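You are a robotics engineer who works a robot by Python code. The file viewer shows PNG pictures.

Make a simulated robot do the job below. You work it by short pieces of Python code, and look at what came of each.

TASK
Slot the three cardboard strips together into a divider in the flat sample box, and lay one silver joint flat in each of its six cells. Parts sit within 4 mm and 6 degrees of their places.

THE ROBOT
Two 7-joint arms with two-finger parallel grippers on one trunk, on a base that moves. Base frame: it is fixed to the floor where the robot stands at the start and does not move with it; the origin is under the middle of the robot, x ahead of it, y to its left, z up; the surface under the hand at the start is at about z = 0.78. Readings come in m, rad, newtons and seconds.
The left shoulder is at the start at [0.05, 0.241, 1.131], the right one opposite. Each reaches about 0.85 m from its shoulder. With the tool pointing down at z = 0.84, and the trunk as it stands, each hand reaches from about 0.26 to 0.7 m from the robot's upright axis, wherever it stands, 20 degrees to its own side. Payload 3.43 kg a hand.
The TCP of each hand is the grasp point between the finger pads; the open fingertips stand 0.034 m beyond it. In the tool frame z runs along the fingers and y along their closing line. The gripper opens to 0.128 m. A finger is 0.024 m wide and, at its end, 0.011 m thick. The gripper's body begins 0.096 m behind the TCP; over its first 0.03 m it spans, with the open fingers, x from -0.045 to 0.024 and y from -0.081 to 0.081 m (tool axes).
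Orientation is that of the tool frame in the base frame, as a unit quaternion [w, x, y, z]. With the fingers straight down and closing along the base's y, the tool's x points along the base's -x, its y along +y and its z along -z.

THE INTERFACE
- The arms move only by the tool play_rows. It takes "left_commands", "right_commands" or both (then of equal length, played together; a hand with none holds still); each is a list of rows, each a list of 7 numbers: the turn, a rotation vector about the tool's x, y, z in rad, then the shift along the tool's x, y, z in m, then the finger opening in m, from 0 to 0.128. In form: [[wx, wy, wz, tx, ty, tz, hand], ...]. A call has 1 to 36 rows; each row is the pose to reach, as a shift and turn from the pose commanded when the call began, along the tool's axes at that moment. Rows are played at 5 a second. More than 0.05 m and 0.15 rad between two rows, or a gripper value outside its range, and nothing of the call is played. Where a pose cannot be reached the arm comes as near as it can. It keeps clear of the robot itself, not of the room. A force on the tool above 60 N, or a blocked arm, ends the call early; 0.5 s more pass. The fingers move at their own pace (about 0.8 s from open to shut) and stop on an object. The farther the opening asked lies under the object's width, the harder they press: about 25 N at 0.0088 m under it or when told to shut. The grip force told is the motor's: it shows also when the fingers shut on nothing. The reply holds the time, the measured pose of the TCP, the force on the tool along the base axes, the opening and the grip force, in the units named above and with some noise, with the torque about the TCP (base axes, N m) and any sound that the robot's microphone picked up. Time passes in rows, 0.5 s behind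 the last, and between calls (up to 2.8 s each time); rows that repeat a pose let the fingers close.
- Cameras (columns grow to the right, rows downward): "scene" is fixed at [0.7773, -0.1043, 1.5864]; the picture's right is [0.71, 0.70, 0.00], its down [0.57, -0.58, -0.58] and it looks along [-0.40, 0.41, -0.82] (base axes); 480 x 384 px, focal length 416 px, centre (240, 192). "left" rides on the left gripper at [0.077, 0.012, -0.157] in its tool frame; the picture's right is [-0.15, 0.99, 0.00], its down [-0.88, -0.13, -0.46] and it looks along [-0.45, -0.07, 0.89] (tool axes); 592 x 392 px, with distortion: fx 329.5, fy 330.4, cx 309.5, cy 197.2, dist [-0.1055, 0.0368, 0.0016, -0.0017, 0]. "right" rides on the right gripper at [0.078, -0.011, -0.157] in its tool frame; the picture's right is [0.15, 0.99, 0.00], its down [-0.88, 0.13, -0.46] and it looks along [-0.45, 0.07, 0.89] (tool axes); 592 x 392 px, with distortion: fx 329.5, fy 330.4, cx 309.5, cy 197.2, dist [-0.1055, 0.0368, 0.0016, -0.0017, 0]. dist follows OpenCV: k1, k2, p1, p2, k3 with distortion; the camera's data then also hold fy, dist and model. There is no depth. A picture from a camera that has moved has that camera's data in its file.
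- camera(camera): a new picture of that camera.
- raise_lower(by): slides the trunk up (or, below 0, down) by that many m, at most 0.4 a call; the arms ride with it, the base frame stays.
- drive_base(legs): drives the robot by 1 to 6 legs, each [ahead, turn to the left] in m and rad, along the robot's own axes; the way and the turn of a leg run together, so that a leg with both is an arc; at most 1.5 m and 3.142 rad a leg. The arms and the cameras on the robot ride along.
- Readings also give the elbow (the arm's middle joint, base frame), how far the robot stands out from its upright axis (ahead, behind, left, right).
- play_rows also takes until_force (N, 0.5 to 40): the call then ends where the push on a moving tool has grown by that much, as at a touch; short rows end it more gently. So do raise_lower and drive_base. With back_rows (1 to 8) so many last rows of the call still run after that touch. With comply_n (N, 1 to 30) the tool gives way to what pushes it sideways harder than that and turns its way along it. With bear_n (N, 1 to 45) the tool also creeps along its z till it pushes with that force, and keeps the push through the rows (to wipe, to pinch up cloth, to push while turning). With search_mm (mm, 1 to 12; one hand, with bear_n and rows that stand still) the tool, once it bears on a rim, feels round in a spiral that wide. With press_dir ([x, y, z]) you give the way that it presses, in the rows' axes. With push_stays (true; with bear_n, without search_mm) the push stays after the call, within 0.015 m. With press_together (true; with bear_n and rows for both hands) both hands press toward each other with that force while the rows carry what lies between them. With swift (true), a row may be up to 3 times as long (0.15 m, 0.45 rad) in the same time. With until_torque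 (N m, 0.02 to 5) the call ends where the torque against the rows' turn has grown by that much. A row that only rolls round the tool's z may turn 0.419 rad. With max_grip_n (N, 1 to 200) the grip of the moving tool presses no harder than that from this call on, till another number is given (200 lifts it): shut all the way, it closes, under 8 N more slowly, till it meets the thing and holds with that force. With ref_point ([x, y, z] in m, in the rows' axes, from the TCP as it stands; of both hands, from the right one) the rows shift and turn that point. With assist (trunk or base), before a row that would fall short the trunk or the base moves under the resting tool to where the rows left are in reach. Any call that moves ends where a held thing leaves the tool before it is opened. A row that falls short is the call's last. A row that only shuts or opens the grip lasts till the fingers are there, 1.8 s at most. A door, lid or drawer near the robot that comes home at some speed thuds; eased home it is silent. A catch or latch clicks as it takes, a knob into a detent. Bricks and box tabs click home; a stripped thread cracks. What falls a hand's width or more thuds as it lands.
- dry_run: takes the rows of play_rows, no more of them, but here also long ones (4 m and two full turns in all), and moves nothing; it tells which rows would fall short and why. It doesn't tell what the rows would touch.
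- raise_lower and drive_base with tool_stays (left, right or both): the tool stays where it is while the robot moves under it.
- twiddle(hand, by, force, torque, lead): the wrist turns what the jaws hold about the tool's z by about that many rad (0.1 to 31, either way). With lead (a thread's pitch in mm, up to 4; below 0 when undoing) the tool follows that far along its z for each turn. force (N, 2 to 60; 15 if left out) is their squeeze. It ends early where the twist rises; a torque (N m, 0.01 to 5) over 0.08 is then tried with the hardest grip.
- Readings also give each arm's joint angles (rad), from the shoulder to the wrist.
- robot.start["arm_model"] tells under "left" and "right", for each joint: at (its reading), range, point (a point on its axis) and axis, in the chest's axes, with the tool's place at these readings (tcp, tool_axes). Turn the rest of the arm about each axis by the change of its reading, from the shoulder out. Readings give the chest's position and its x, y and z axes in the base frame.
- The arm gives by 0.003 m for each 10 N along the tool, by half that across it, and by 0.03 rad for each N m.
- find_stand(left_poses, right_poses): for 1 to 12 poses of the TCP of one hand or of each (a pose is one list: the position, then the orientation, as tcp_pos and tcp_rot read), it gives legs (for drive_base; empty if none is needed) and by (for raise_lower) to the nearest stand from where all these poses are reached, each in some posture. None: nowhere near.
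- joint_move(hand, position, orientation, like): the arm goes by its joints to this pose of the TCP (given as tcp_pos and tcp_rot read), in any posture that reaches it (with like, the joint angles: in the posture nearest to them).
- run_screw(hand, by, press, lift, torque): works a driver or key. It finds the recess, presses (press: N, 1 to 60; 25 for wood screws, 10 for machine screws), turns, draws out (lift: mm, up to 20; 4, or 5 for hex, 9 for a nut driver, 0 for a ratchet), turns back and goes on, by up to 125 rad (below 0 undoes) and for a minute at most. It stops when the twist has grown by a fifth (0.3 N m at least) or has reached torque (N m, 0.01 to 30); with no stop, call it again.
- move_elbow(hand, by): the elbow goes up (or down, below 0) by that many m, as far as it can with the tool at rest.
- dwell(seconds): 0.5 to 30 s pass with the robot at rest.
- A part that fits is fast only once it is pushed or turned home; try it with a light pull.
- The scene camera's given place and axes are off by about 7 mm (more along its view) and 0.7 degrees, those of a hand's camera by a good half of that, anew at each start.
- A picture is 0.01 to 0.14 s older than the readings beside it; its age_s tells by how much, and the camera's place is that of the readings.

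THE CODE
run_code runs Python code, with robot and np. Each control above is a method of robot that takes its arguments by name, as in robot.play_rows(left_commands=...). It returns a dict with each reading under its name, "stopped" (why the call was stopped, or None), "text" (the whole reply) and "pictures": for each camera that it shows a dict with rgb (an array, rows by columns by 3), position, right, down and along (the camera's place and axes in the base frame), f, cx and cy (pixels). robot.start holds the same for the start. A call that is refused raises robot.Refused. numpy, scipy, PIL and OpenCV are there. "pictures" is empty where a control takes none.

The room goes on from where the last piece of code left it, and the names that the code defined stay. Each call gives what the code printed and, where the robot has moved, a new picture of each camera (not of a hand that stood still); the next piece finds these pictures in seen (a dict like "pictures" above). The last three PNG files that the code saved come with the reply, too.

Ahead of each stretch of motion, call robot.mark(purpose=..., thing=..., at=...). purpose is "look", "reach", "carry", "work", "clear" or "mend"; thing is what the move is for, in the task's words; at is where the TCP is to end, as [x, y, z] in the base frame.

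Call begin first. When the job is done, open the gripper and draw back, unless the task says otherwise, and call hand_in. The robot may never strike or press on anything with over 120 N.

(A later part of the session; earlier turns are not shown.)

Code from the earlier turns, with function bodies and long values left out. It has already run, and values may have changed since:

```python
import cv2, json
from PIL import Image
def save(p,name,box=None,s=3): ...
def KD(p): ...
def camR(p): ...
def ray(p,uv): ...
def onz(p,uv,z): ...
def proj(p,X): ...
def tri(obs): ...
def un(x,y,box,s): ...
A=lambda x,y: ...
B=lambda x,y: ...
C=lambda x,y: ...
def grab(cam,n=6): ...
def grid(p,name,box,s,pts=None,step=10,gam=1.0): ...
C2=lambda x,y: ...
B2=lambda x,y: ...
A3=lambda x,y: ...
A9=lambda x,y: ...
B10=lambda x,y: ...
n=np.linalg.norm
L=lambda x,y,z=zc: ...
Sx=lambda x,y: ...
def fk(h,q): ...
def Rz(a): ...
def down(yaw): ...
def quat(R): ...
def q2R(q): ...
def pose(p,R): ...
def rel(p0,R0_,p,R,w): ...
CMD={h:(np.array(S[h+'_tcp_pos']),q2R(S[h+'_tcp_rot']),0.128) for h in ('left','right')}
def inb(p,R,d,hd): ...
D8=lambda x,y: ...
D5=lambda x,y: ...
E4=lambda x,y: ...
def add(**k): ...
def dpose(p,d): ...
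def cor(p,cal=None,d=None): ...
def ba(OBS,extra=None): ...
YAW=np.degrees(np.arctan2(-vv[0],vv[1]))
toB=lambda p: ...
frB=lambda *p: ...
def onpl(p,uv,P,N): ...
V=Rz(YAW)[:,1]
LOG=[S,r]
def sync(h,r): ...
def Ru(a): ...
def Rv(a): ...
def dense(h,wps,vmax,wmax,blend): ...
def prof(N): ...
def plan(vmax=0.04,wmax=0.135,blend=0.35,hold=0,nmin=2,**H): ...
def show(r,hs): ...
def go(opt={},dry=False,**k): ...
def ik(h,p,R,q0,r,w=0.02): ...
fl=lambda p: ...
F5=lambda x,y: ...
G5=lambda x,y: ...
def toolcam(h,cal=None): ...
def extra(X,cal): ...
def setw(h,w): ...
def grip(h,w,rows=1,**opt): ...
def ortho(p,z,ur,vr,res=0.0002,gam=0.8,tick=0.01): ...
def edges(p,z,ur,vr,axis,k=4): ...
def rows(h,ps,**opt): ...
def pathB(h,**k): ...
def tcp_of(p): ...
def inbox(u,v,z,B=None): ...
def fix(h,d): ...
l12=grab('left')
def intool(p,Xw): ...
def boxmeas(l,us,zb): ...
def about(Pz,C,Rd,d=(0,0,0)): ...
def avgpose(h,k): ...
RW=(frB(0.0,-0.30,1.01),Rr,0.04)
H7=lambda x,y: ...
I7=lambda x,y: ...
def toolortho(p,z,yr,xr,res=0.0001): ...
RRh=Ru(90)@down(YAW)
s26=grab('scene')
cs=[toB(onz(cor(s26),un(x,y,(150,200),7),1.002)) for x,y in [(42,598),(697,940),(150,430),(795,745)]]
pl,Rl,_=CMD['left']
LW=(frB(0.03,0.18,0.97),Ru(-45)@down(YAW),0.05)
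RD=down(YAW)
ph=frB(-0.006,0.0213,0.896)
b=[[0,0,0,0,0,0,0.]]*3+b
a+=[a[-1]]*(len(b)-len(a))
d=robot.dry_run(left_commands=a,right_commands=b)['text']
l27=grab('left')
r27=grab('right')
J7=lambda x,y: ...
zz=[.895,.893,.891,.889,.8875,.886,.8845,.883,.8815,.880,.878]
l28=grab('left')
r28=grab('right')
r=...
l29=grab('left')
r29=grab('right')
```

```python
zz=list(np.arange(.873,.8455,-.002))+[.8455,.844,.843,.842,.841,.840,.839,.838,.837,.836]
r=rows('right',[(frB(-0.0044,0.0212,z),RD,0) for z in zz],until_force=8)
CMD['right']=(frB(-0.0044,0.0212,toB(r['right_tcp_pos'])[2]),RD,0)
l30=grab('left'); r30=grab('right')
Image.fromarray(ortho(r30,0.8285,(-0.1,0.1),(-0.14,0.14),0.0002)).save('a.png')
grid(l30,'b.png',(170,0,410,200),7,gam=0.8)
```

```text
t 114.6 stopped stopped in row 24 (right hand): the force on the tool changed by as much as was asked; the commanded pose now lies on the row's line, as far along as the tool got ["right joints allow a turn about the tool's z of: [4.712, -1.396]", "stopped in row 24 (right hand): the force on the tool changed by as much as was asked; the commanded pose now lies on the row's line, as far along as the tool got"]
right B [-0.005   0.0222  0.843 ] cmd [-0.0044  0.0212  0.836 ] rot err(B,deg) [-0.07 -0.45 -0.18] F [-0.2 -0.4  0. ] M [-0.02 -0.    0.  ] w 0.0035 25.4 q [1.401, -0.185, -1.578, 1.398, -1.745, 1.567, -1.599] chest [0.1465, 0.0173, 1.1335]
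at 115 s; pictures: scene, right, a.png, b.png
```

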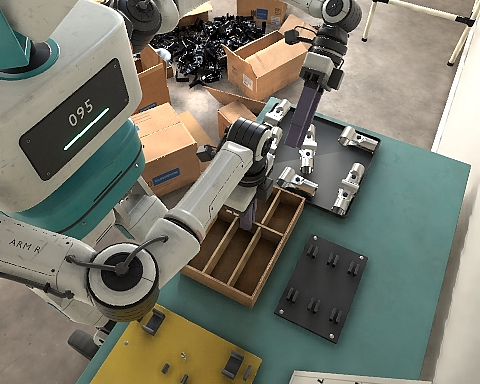

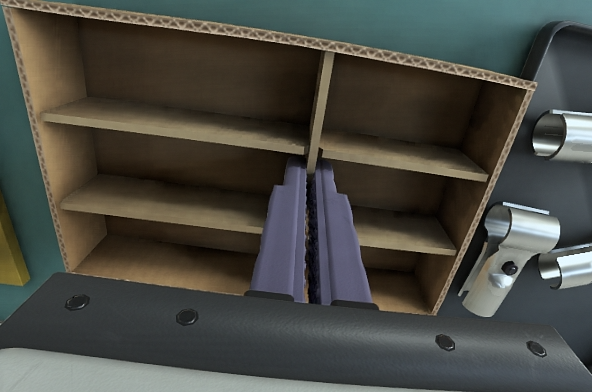

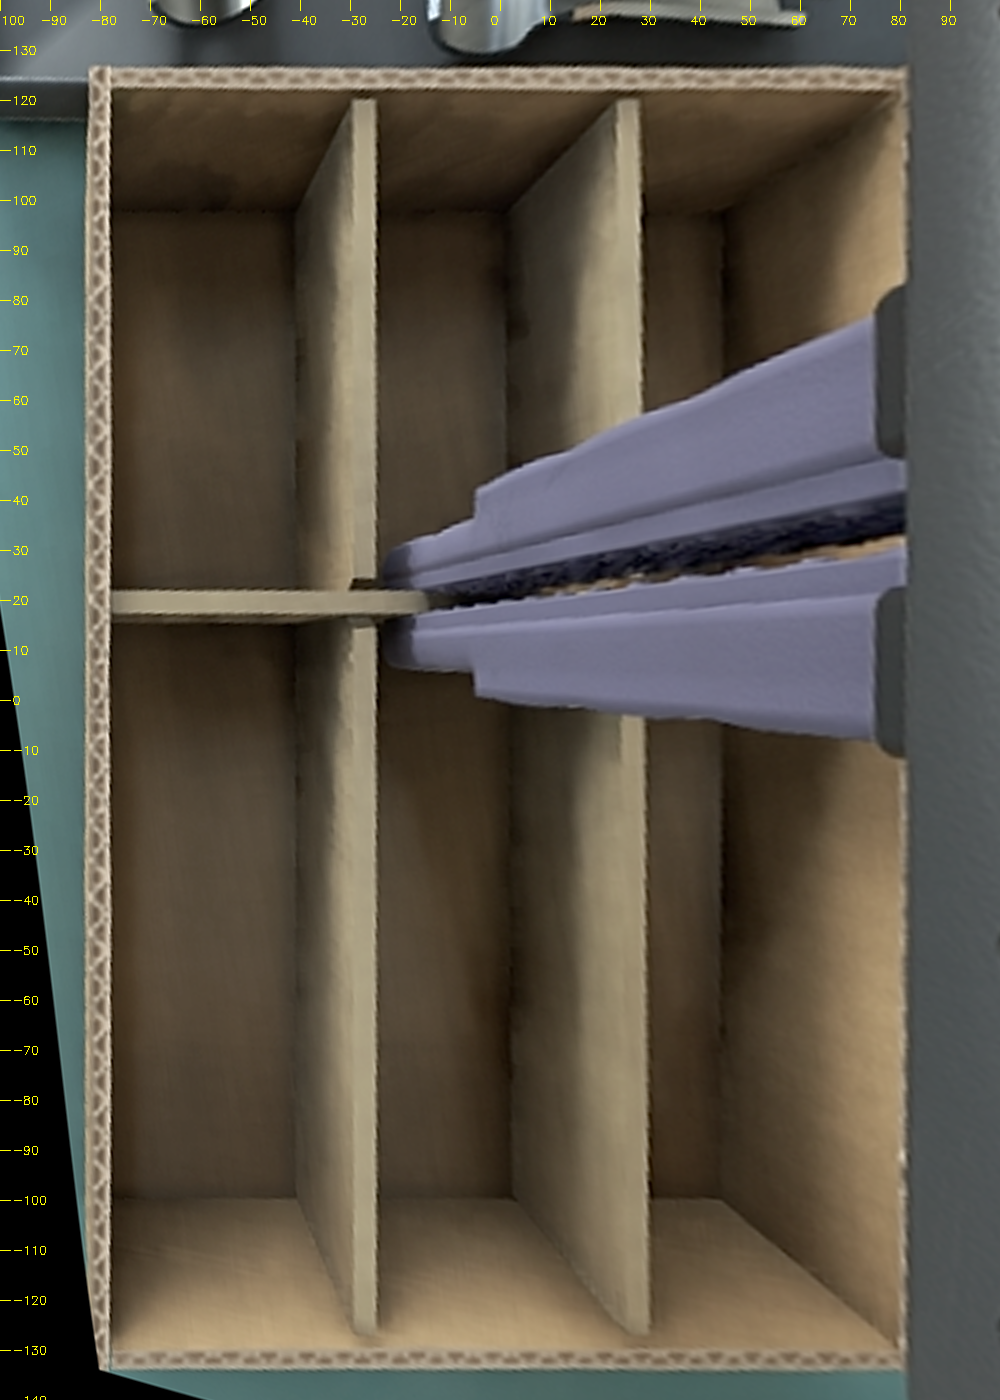

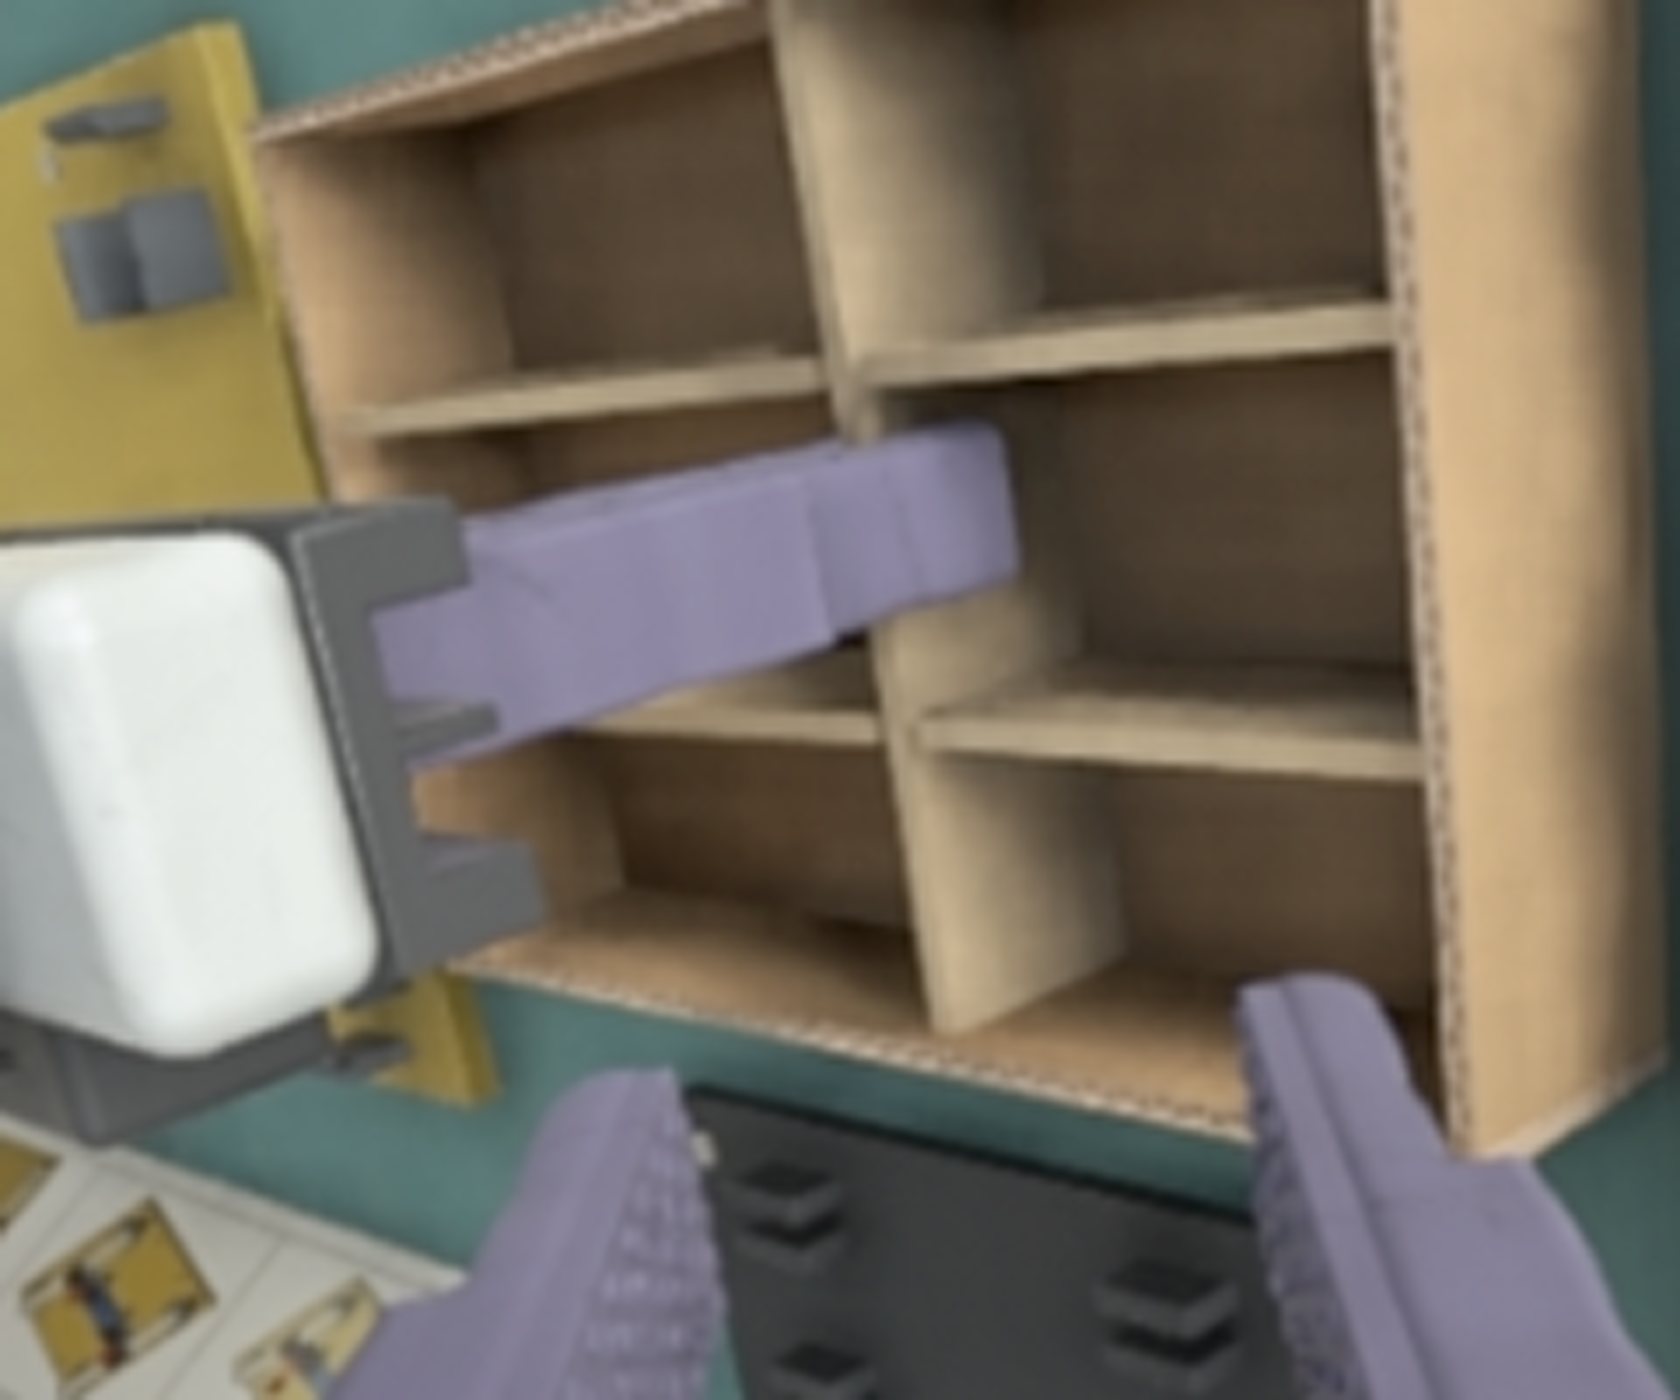

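```python
robot.mark(purpose='clear',thing='short cardboard strip',at=fl(RW[0]))
r=grip('right',0.024)
p,R,_=CMD['right']
LA=down(YAW+5.5-90)
r=go(right=[(p+[0,0,0.085],R,0.024),RW],left=[(frB(-0.062,0.245,0.95),LA,0.062)],vmax=0.03,blend=0.5)
l31=grab('left'); r31=grab('right'); s31=grab('scene')
Image.fromarray(ortho(l31,0.799,(-0.15,0.2),(0.12,0.36),0.00022)).save('a.png')
Image.fromarray(ortho(s31,0.81,(-0.15,0.2),(-0.15,0.44),0.0004,tick=0.02)).save('b.png')
grid(l31,'c.png',(230,0,400,200),7)
```

```text
t 115.1 stopped None ['left_mean force: [0.0, 0.08, -0.08]', 'right_mean force: [0.18, 0.15, 0.51]', "right joints allow a turn about the tool's z of: [4.712, -1.396]"]
right B [-0.0033  0.0183  0.8428] cmd [-0.0044  0.0212  0.843 ] rot err(B,deg) [-0.34  0.05 -0.05] F [0.1 0.5 0.5] M [-0.    0.02 -0.01] w 0.0248 0.1 q [1.401, -0.187, -1.576, 1.388, -1.738, 1.573, -1.607] chest [0.1466, 0.0174, 1.1335]
t 118.8 stopped None ["left joints allow a turn about the tool's z of: [2.269, -3.665]", "right joints allow a turn about the tool's z of: [5.585, -0.524]"]
left B [-0.0616  0.2458  0.9473] cmd [-0.062  0.245  0.95 ] rot err(B,deg) [ 0.07 -0.09  0.2 ] F [ 0.5  0.8 -0.4] M [ 0.04 -0.02  0.01] w 0.0615 0.1 q [0.951, 1.564, -0.749, 2.332, 1.705, -1.717, -0.653] chest [0.1465, 0.0174, 1.1336]
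right B [ 0.0005 -0.3003  1.0087] cmd [-0.   -0.3   1.01] rot err(B,deg) [-0.06 -0.   -0.17] F [ 1.1  0.6 -1.2] M [0. 0. 0.] w 0.0386 0.2 q [1.072, 1.218, -0.84, 2.014, -1.021, 1.353, -2.428] chest [0.1465, 0.0174, 1.1336]
at 119 s; pictures: scene, right, left, a.png, b.png, c.png
```

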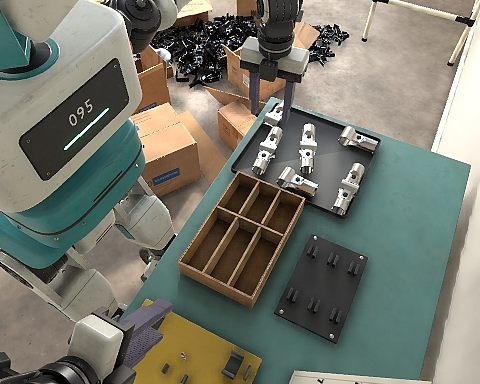

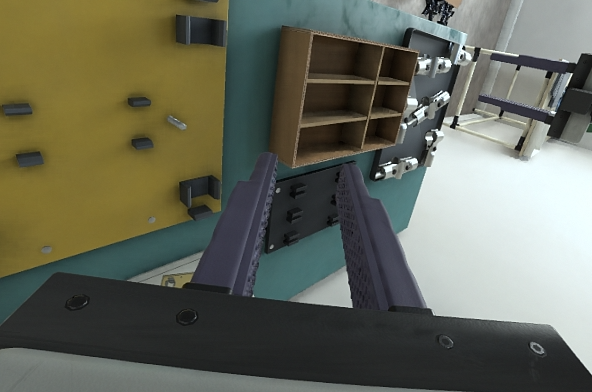

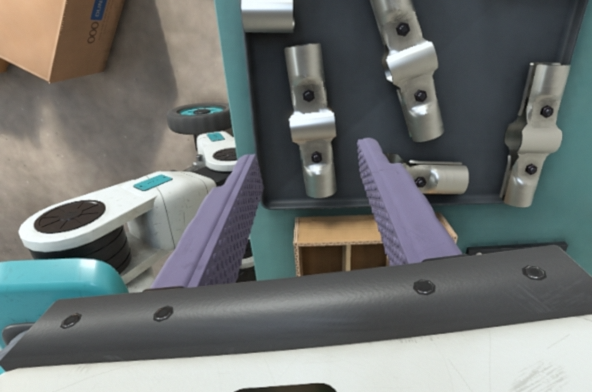

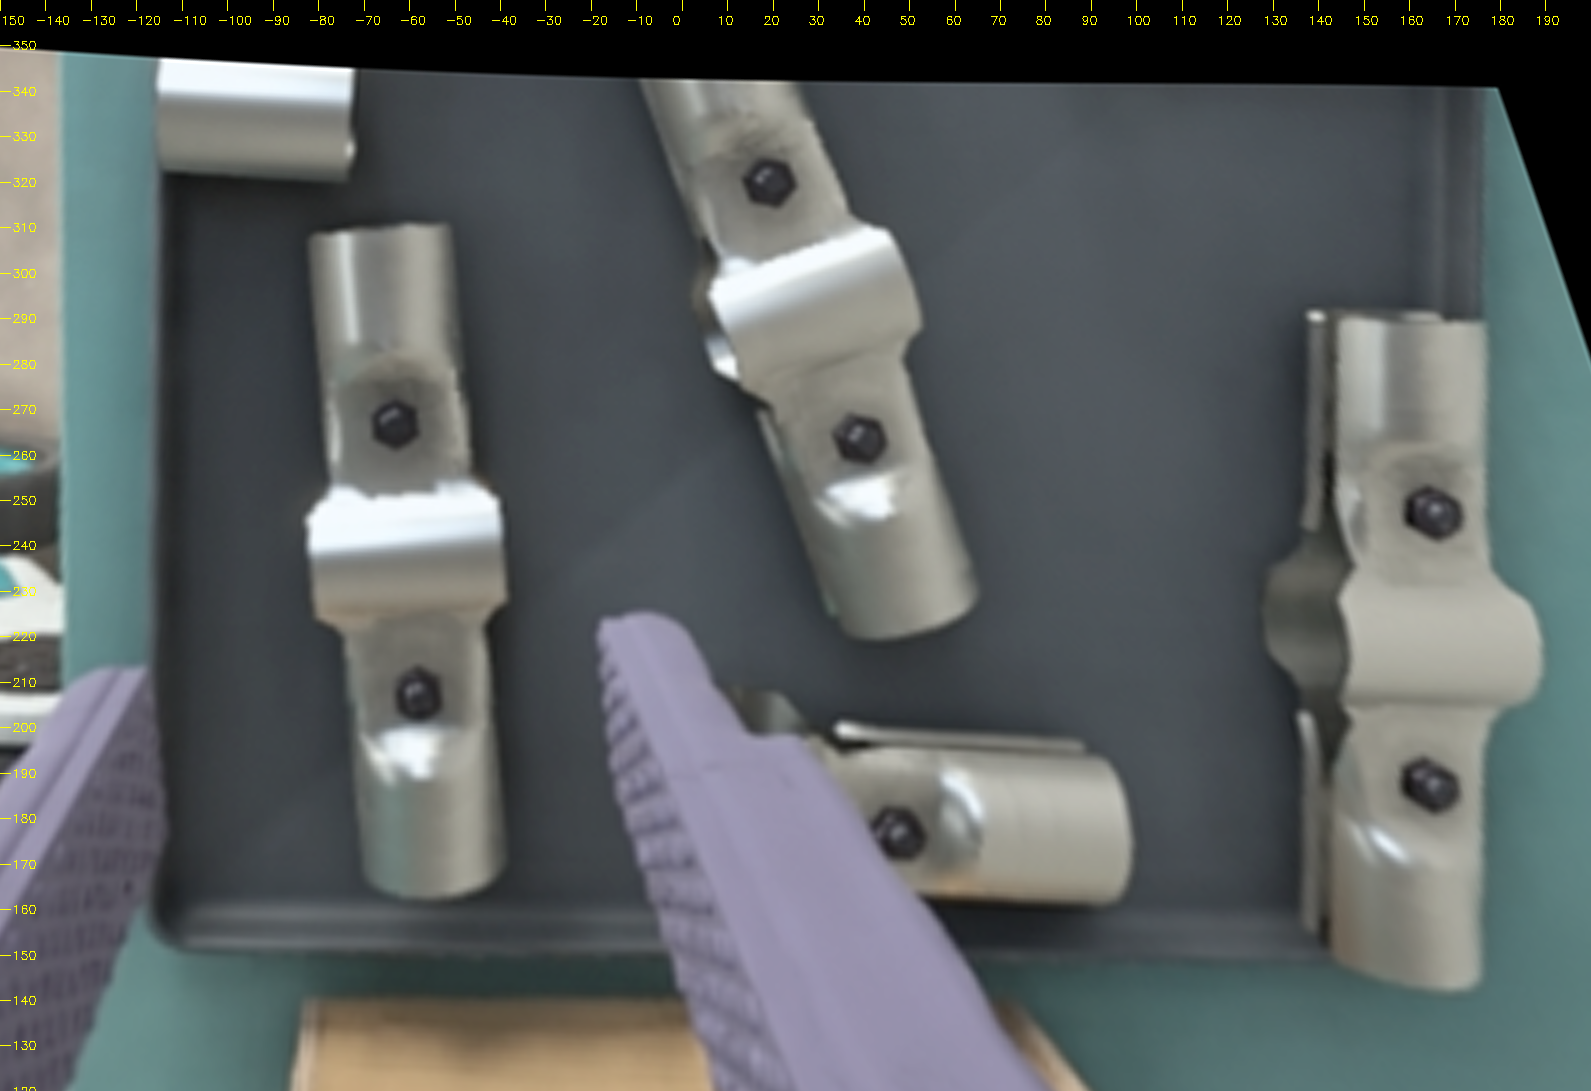

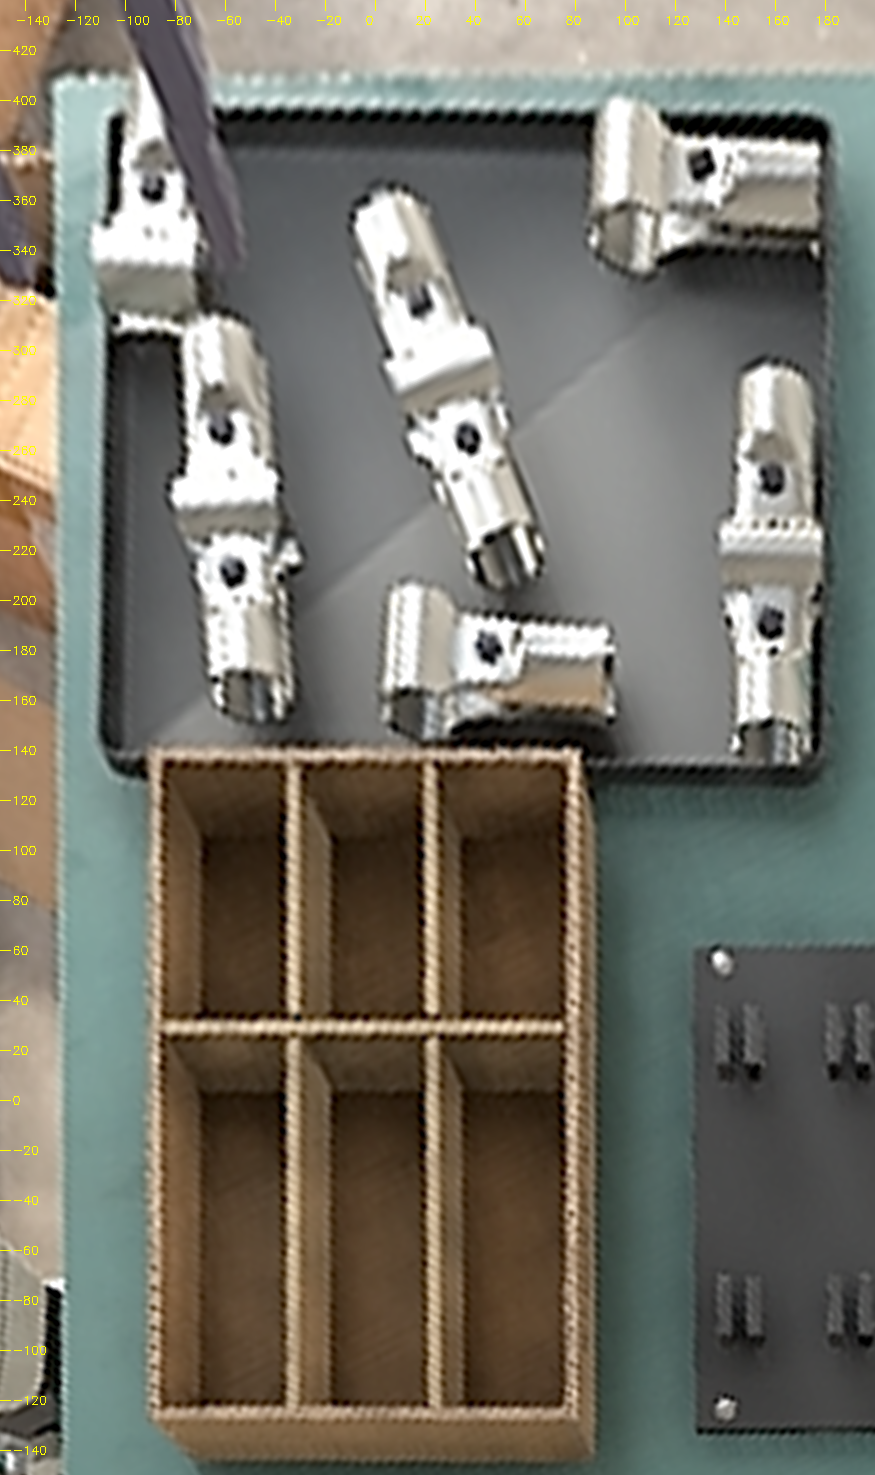

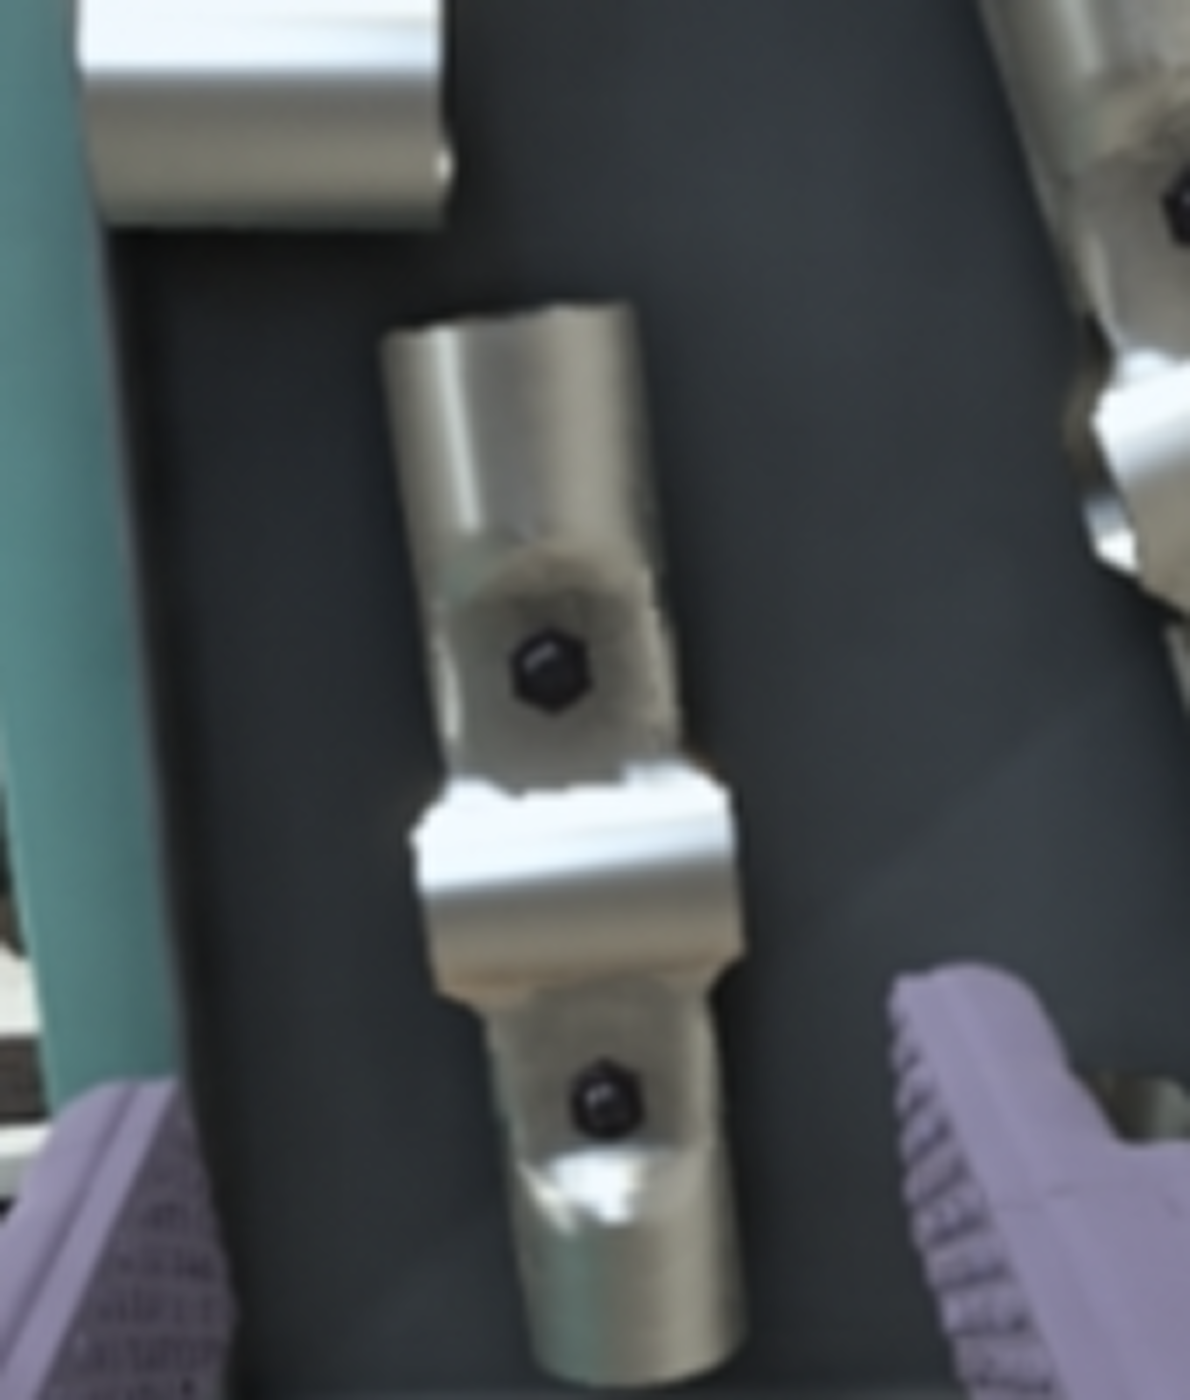

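```python
def bolt(p,u,v,z=0.809,dbg=None):
    for it in range(2):
        res=0.0002; w=0.011; im=ortho(p,z,(u-w,u+w),(v-w,v+w),res,1,0).astype(float); g=im[...,1]
        m=(g<0.5*(np.percentile(g,5)+np.percentile(g,45))).astype(np.uint8); m=cv2.morphologyEx(m,cv2.MORPH_OPEN,np.ones((5,5),np.uint8))
        cs,_=cv2.findContours(m,cv2.RETR_EXTERNAL,cv2.CHAIN_APPROX_NONE); c=cv2.convexHull(max(cs,key=cv2.contourArea)); M=cv2.moments(c)
        u,v=u-w+M['m10']/M['m00']*res, v+w-M['m01']/M['m00']*res
    area=M['m00']*0.04; assert 60<area<150,area
    return np.array([u,v])
def cross(p,a,b,z=0.809):
    a=bolt(p,*a,z);b=bolt(p,*b,z); d=b-a; return (a+b)/2,np.degrees(np.arctan2(-d[0],d[1])),n(d)
JA=cross(l31,(-.058,.211),(-.063,.269)); JB=cross(l31,(.037,.265),(.017,.32)); JC=cross(l31,(.158,.191),(.1585,.249)); print(JA,JB,JC)
print(cross(l12,(-.058,.211),(-.063,.269)),cross(l12,(.158,.191),(.1585,.249)),toB(tcp_of(l31)[0]))
CMD['left']=(CMD['left'][0],Rz(0.2)@CMD['left'][1],0.062); fix('left',[0,0.0003,-0.0015])
def pick(c,yaw,z=0.839,w=0.056):
    p=frB(c[0],c[1],z); R=down(YAW+yaw-90)
    r=go(left=[(p,R,w)],vmax=0.02)
    r=grip('left',0.0)
    assert 0.036<r['left_grip_width']<0.043
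    return r
robot.mark(purpose='reach',thing='first long silver joint',at=fl(frB(*JA[0],0.839)))
r=pick(JA[0],JA[1])
l32=grab('left'); r32=grab('right')
grid(l32,'a.png',(180,0,440,290),4); grid(r32,'b.png',(390,20,520,110),10)
```

```text
(array([-0.0603,  0.2398]), np.float64(4.945532500261426), np.float64(0.05798380505451789)) (array([0.0262, 0.2925]), np.float64(19.499565997929295), np.float64(0.05830229330859234)) (array([0.1573, 0.2206]), np.float64(-0.6484405523473337), np.float64(0.0581418422613849))
(array([-0.0595,  0.2404]), np.float64(5.057147260581003), np.float64(0.05763900942489935)) (array([0.1582, 0.2207]), np.float64(-0.6898804397200299), np.float64(0.058077429781100795)) [-0.0631  0.2447  0.947 ]
t 120.8 stopped None ["left joints allow a turn about the tool's z of: [2.269, -3.491]"]
left B [-0.0602  0.2367  0.8369] cmd [-0.0603  0.2398  0.839 ] rot err(B,deg) [-0.02 -0.16 -0.07] F [-0.2  0.2  0. ] M [-0.04 -0.02  0.01] w 0.0553 0.0 q [0.721, 1.52, -0.944, 2.327, 1.384, -1.436, -0.635] chest [0.1465, 0.0174, 1.1336]
t 122.0 stopped None ['left_mean force: [-0.19, 0.17, 0.32]', 'right_mean force: [0.23, 0.17, -0.17]', "left joints allow a turn about the tool's z of: [2.269, -3.491]"]
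left B [-0.0603  0.2369  0.8371] cmd [-0.0603  0.2398  0.839 ] rot err(B,deg) [ 0.07 -0.09 -0.07] F [ 0.8 -1.4 -0.2] M [-0.   -0.01  0.  ] w 0.0397 25.3 q [0.721, 1.52, -0.944, 2.328, 1.386, -1.436, -0.637] chest [0.1466, 0.0174, 1.1336]
at 122 s; pictures: scene, left, a.png, b.png
```

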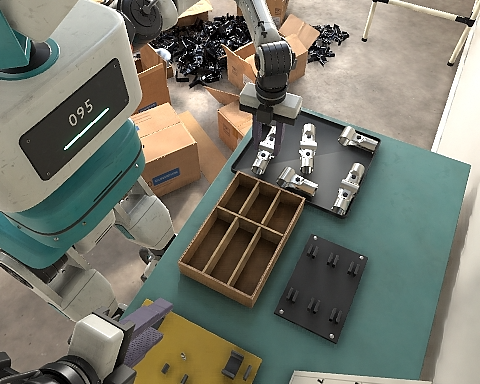

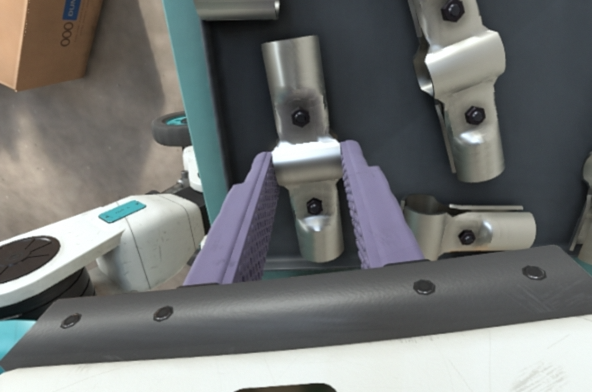

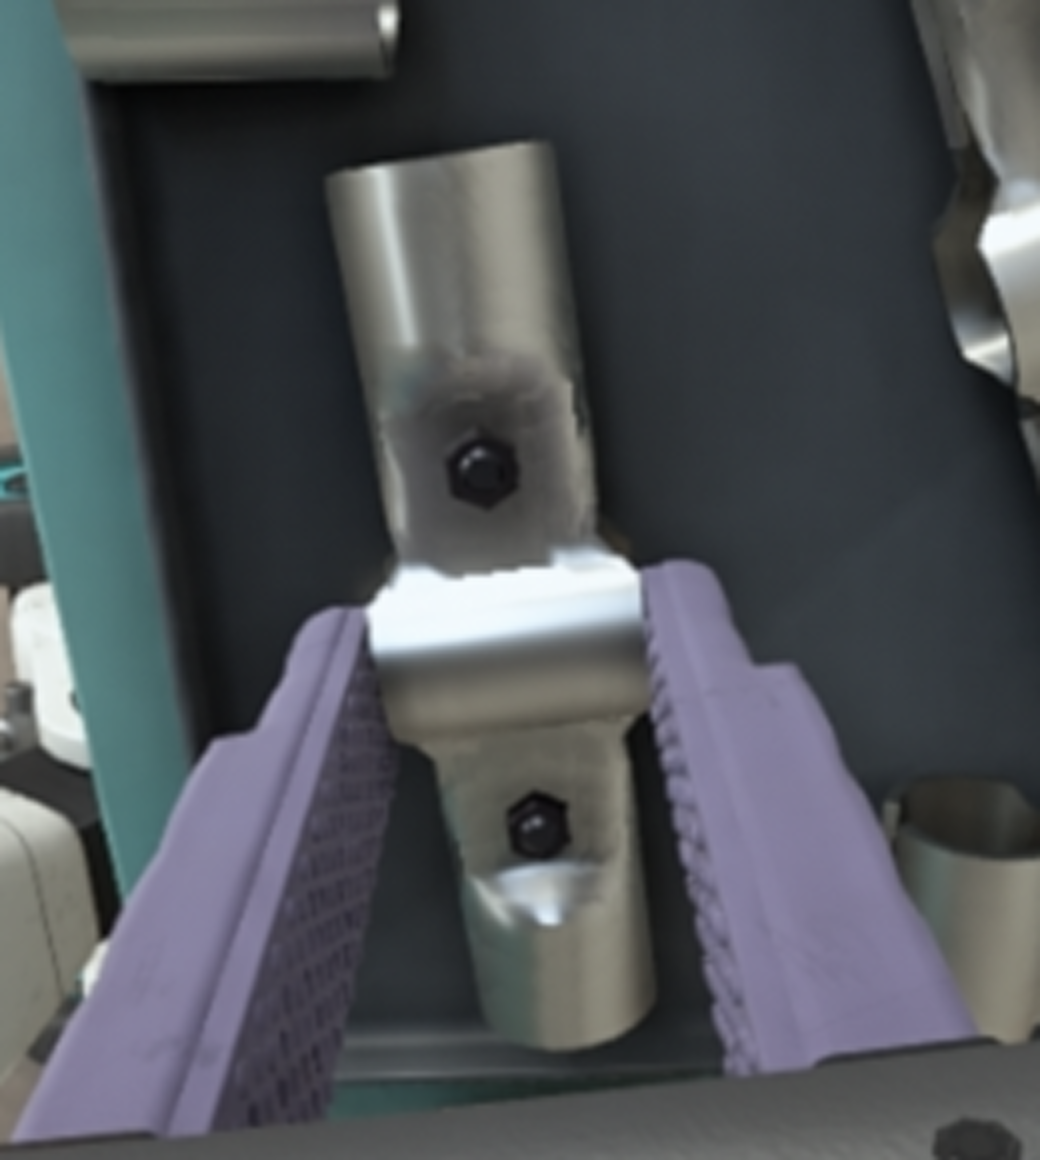

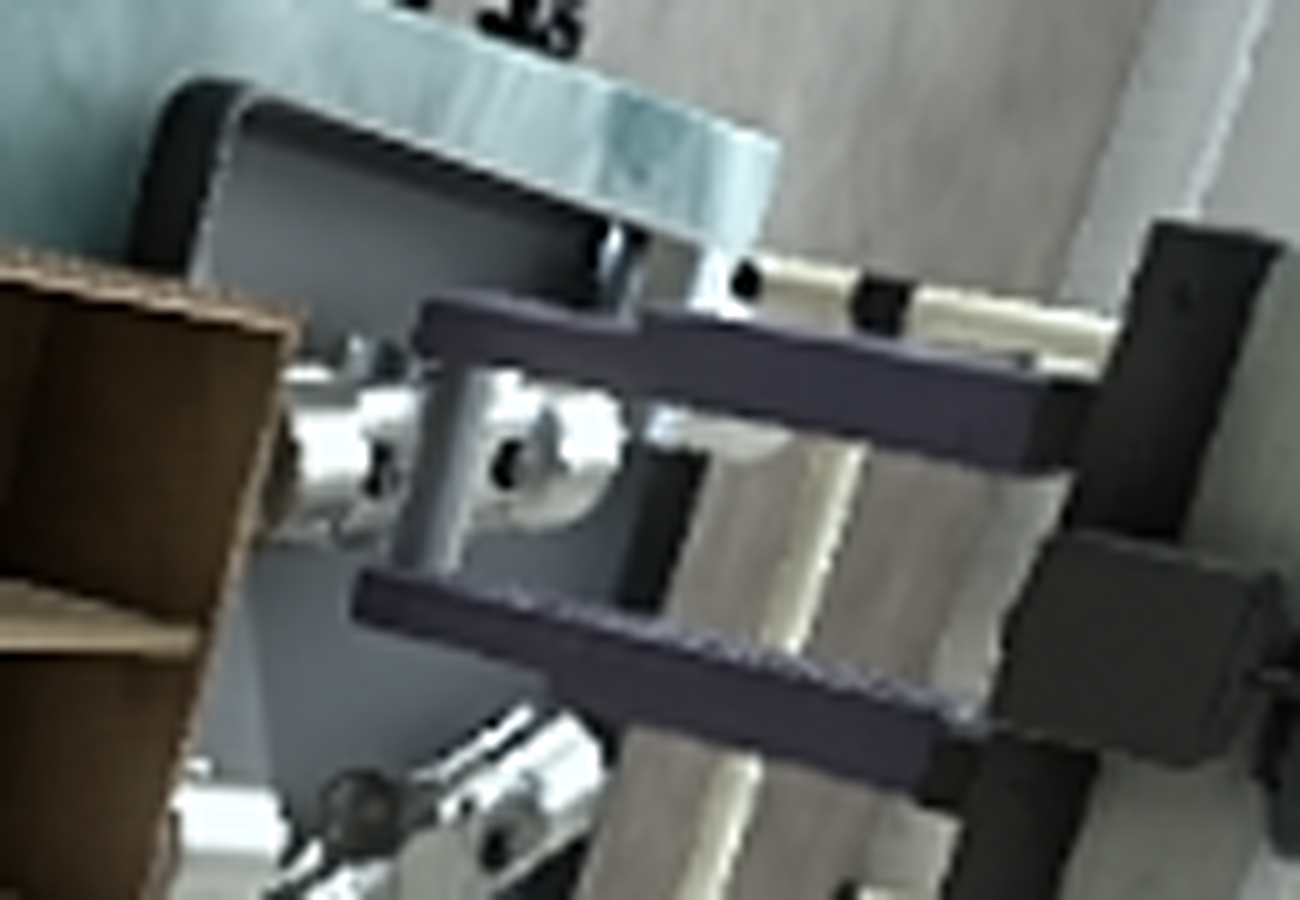

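```python
def inhand(l,J):
    c,yaw,_=J; d=0.029*np.array([-np.sin(np.radians(yaw)),np.cos(np.radians(yaw))])
    c2,y2,L_=cross(l,c-d,c+d); t,R=tcp_of(l); x=R[:,0]@Rz(YAW)
    return intool(l,frB(*c2,0.809)),y2-np.degrees(np.arctan2(-x[0],x[1])),L_
off,dyaw,L_=inhand(l32,JA); print(off,dyaw,L_)
def slip(a,b,pts):
    o=[]
    for q in proj(toolcam('left'),np.array(pts)):
        x,y=np.round(q).astype(int); T=a['rgb'][y-13:y+14,x-13:x+14]; m=cv2.matchTemplate(b['rgb'][y-23:y+24,x-23:x+24],T,cv2.TM_CCOEFF_NORMED)
        j=np.unravel_index(m.argmax(),m.shape); o.append((j[1]-10,j[0]-10,round(float(m.max()),2)))
    return np.array(o)
fix('left',[0,-0.001,-0.001])
LC=down(YAW-90)
tgt=frB(-0.054,-0.0565,0)-LC@np.array([off[0],off[1],0])
robot.mark(purpose='carry',thing='first long silver joint',at=fl(tgt+[0,0,0.866]))
p,R,_=CMD['left']
r=go(left=[(p+[0,0,0.04],R,0)],vmax=0.018)
l33=grab('left',2); sl=slip(l32,l33,[off+[0.029,0,0],off-[0.029,0,0]]); print(sl); assert abs(sl[:,:2]).max()<=1
r=go(left=[(p+[0,0,0.088],R,0),(tgt+[0,0,0.925],LC,0),(tgt+[0,0,0.893],LC,0)],vmax=0.028,blend=0.6)
l34=grab('left'); r34=grab('right'); print(slip(l32,l34,[off+[0.029,0,0],off-[0.029,0,0]]))
def cellmeas(l,off,uc,vend,x0,x1,name='a.png'):
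    t,R=tcp_of(l); c=toB(t+R@off); x=R[:,0]@Rz(YAW); print('joint ref',c,'yaw',np.degrees(np.arctan2(-x[0],x[1])),'tcp',toB(t))
    ur=(uc-0.06,uc+0.06); vr=(c[1]+x0-0.02,c[1]+x1+0.025); res=0.00016
    im=ortho(l,0.8285,ur,vr,res)
    P=[toB(t+R@(off+[a,b,0])) for a,b in [(x0,-.02),(x0,.02),(x1,.02),(x1,-.02)]]
    cv2.polylines(im,[np.array([[(q[0]-ur[0])/res,(vr[1]-q[1])/res] for q in P]).round().astype(np.int32)],True,(255,0,0),1)
    Image.fromarray(im).save(name); return c
c=cellmeas(l34,off,-0.054,0.0175,-0.071,0.071)
print('cross strip',edges(l34,0.828,(-.02,.015),(.01,.03),'v',3),'right wall',edges(l34,0.8295,(.04,.07),(-.14,-.122),'v'))
grid(r34,'b.png',(260,10,460,190),7,gam=0.8)
```

```text
[ 0.0023 -0.0001  0.0284] -0.12857732799531973 0.05806827535392622
t 123.3 stopped None ["left joints allow a turn about the tool's z of: [2.269, -3.665]"]
left B [-0.0611  0.2386  0.8787] cmd [-0.0603  0.2388  0.878 ] rot err(B,deg) [ 0.07 -0.09 -0.07] F [-0.1 -0.3 -2.2] M [ 0.01 -0.01  0.01] w 0.0397 25.0 q [0.792, 1.55, -0.864, 2.353, 1.504, -1.531, -0.646] chest [0.1466, 0.0175, 1.1336]
[[0.   0.   0.99]
 [0.   0.   1.  ]]
t 126.8 stopped None ["left joints allow a turn about the tool's z of: [3.142, -2.793]"]
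left B [-0.0548 -0.0594  0.8961] cmd [-0.0539 -0.0588  0.893 ] rot err(B,deg) [-0.18 -0.14 -0.15] F [ 0.7 -0.4 -1.8] M [ 0.02 -0.02  0.04] w 0.0397 24.8 q [1.454, 0.428, -1.457, 2.149, 1.511, -1.682, 0.18] chest [0.1466, 0.0179, 1.1329]
[[0.   0.   0.98]
 [0.   1.   0.95]]
joint ref [-0.0554 -0.0572  0.8668] yaw -0.20613750350062066 tcp [-0.0554 -0.0595  0.8953]
cross strip [(29.1, 1.8), (22.3, 17.1), (17.3, -17.9)] right wall [(-122.7, 1.0), (-129.6, -2.9), (-131.6, 1.7), (-133.3, -5.9)]
at 127 s; pictures: scene, left, a.png, b.png
```

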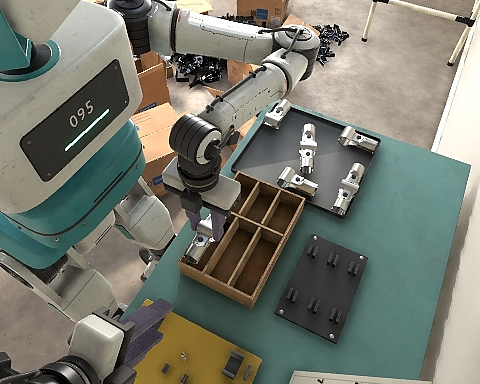

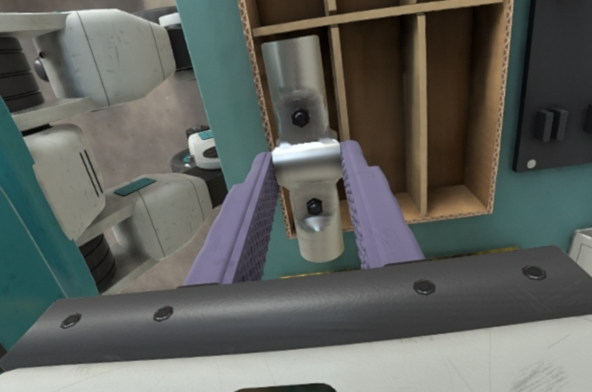

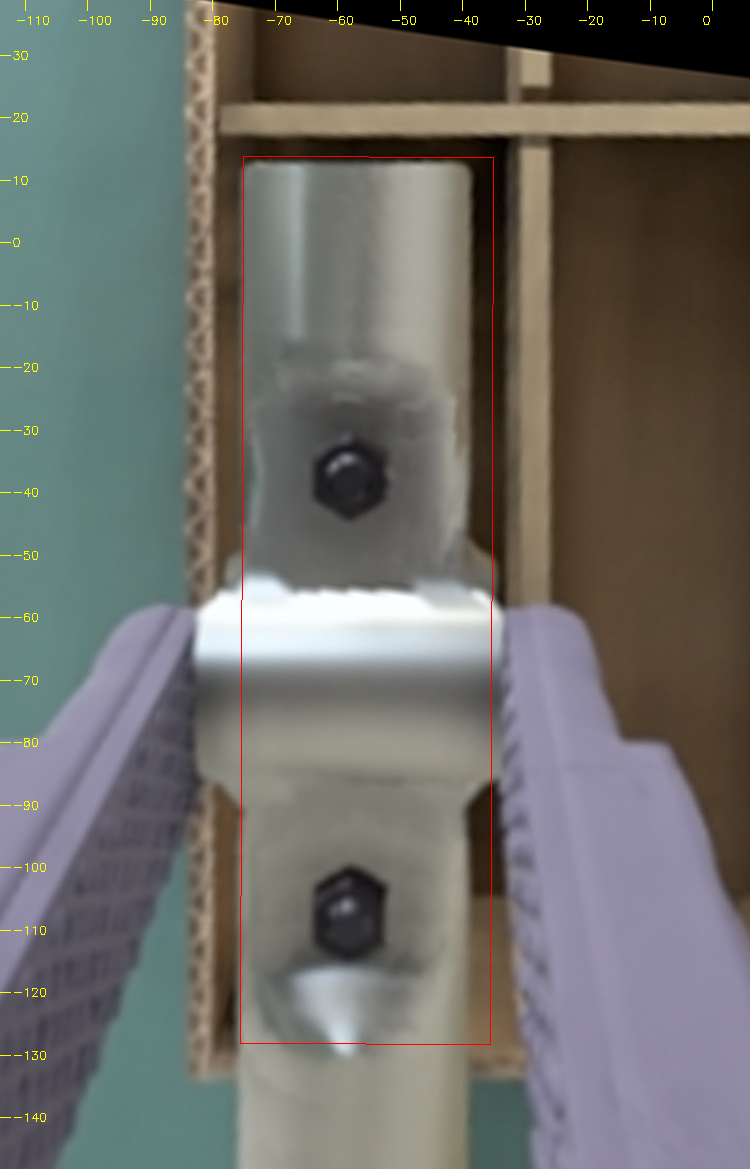

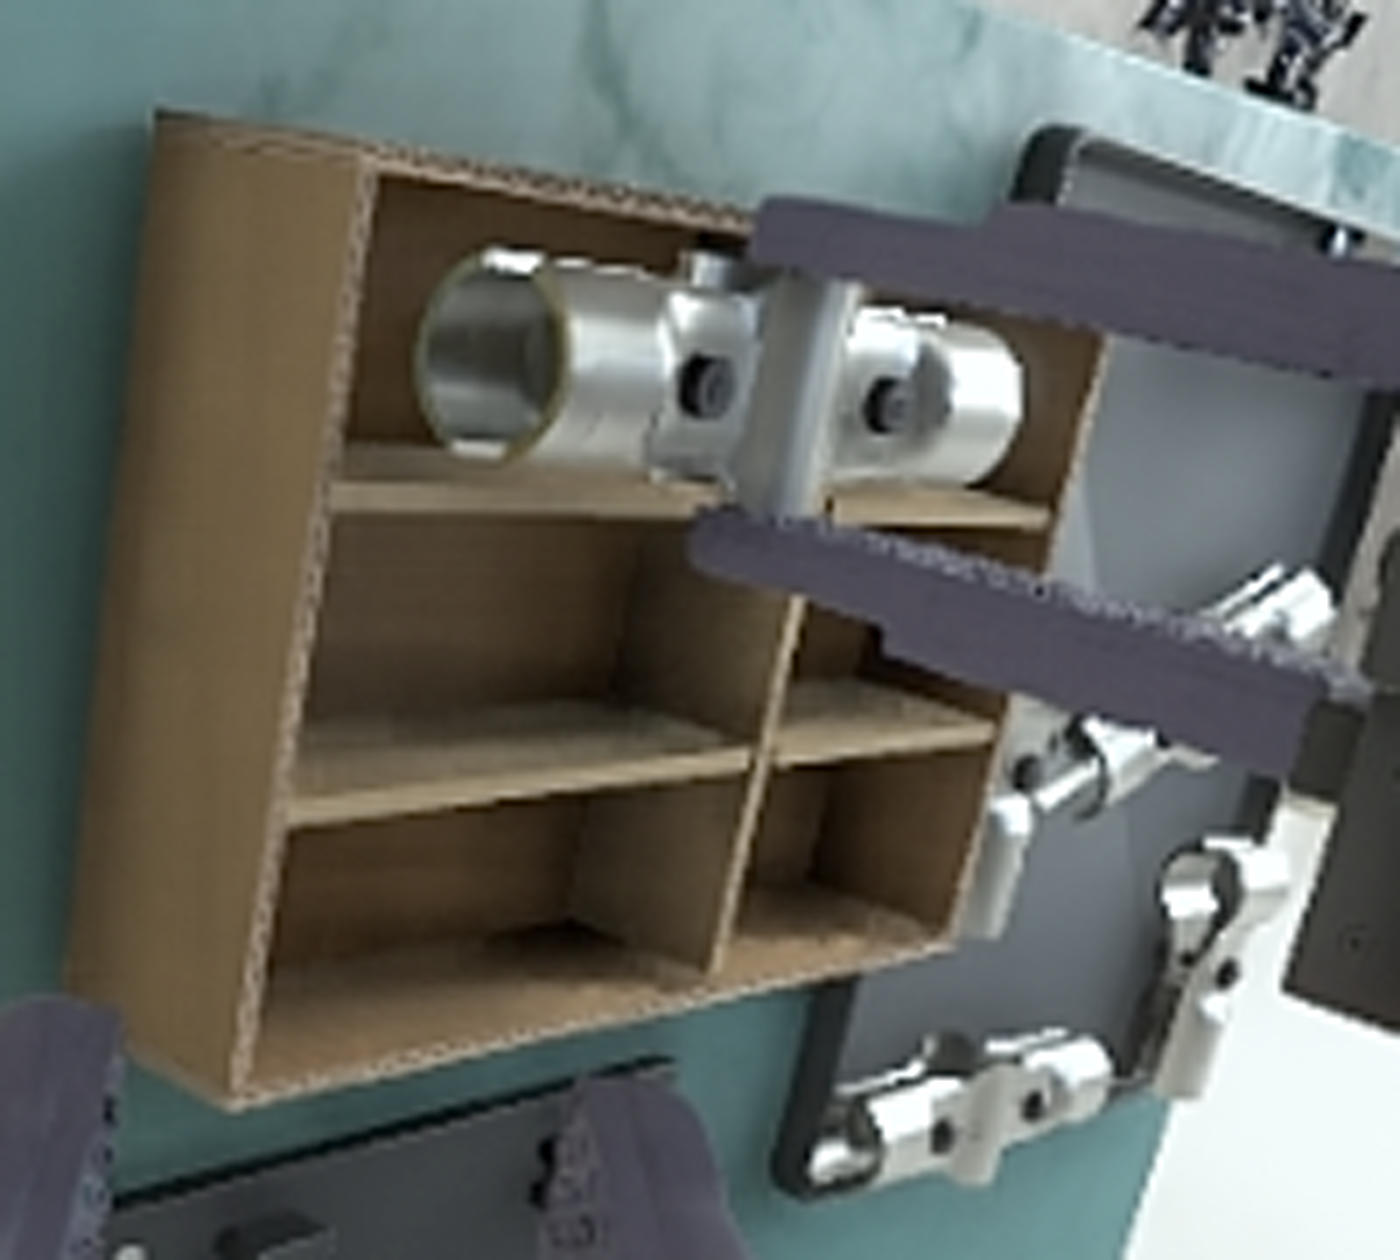

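```python
def lower(du,dv,zm,ztar=0.8652,dyaw=0):
    p,R,_=CMD['left']; D=zm-ztar; R2=Rz(dyaw)@R
    ds=[0.002]+list(np.arange(0.006,D-0.005,0.0048))+[D-0.004,D-0.0015,D]
    return rows('left',[(p+Rz(YAW)@np.array([du,dv,-d]),R2,0) for d in ds],until_force=3)
r=lower(0.0002,0.001,0.8957,dyaw=0.15)
l35=grab('left'); r35=grab('right')
c=cellmeas(l35,off,-0.054,0.0175,-0.071,0.071)
grid(r35,'b.png',(260,10,460,190),7,gam=0.8)
```

```text
t 129.1 stopped None ["left joints allow a turn about the tool's z of: [3.142, -2.793]"]
left B [-0.0539 -0.0578  0.8647] cmd [-0.0537 -0.0578  0.8625] rot err(B,deg) [-0.09 -0.07 -0.3 ] F [-0.9  0.7 -0.6] M [ 0.01  0.05 -0.02] w 0.0397 25.2 q [1.396, 0.438, -1.513, 2.14, 1.426, -1.641, 0.159] chest [0.1465, 0.0179, 1.1329]
joint ref [-0.0548 -0.0555  0.8349] yaw -0.25176609742720424 tcp [-0.0547 -0.0577  0.8634]
at 129 s; pictures: scene, left, a.png, b.png
```

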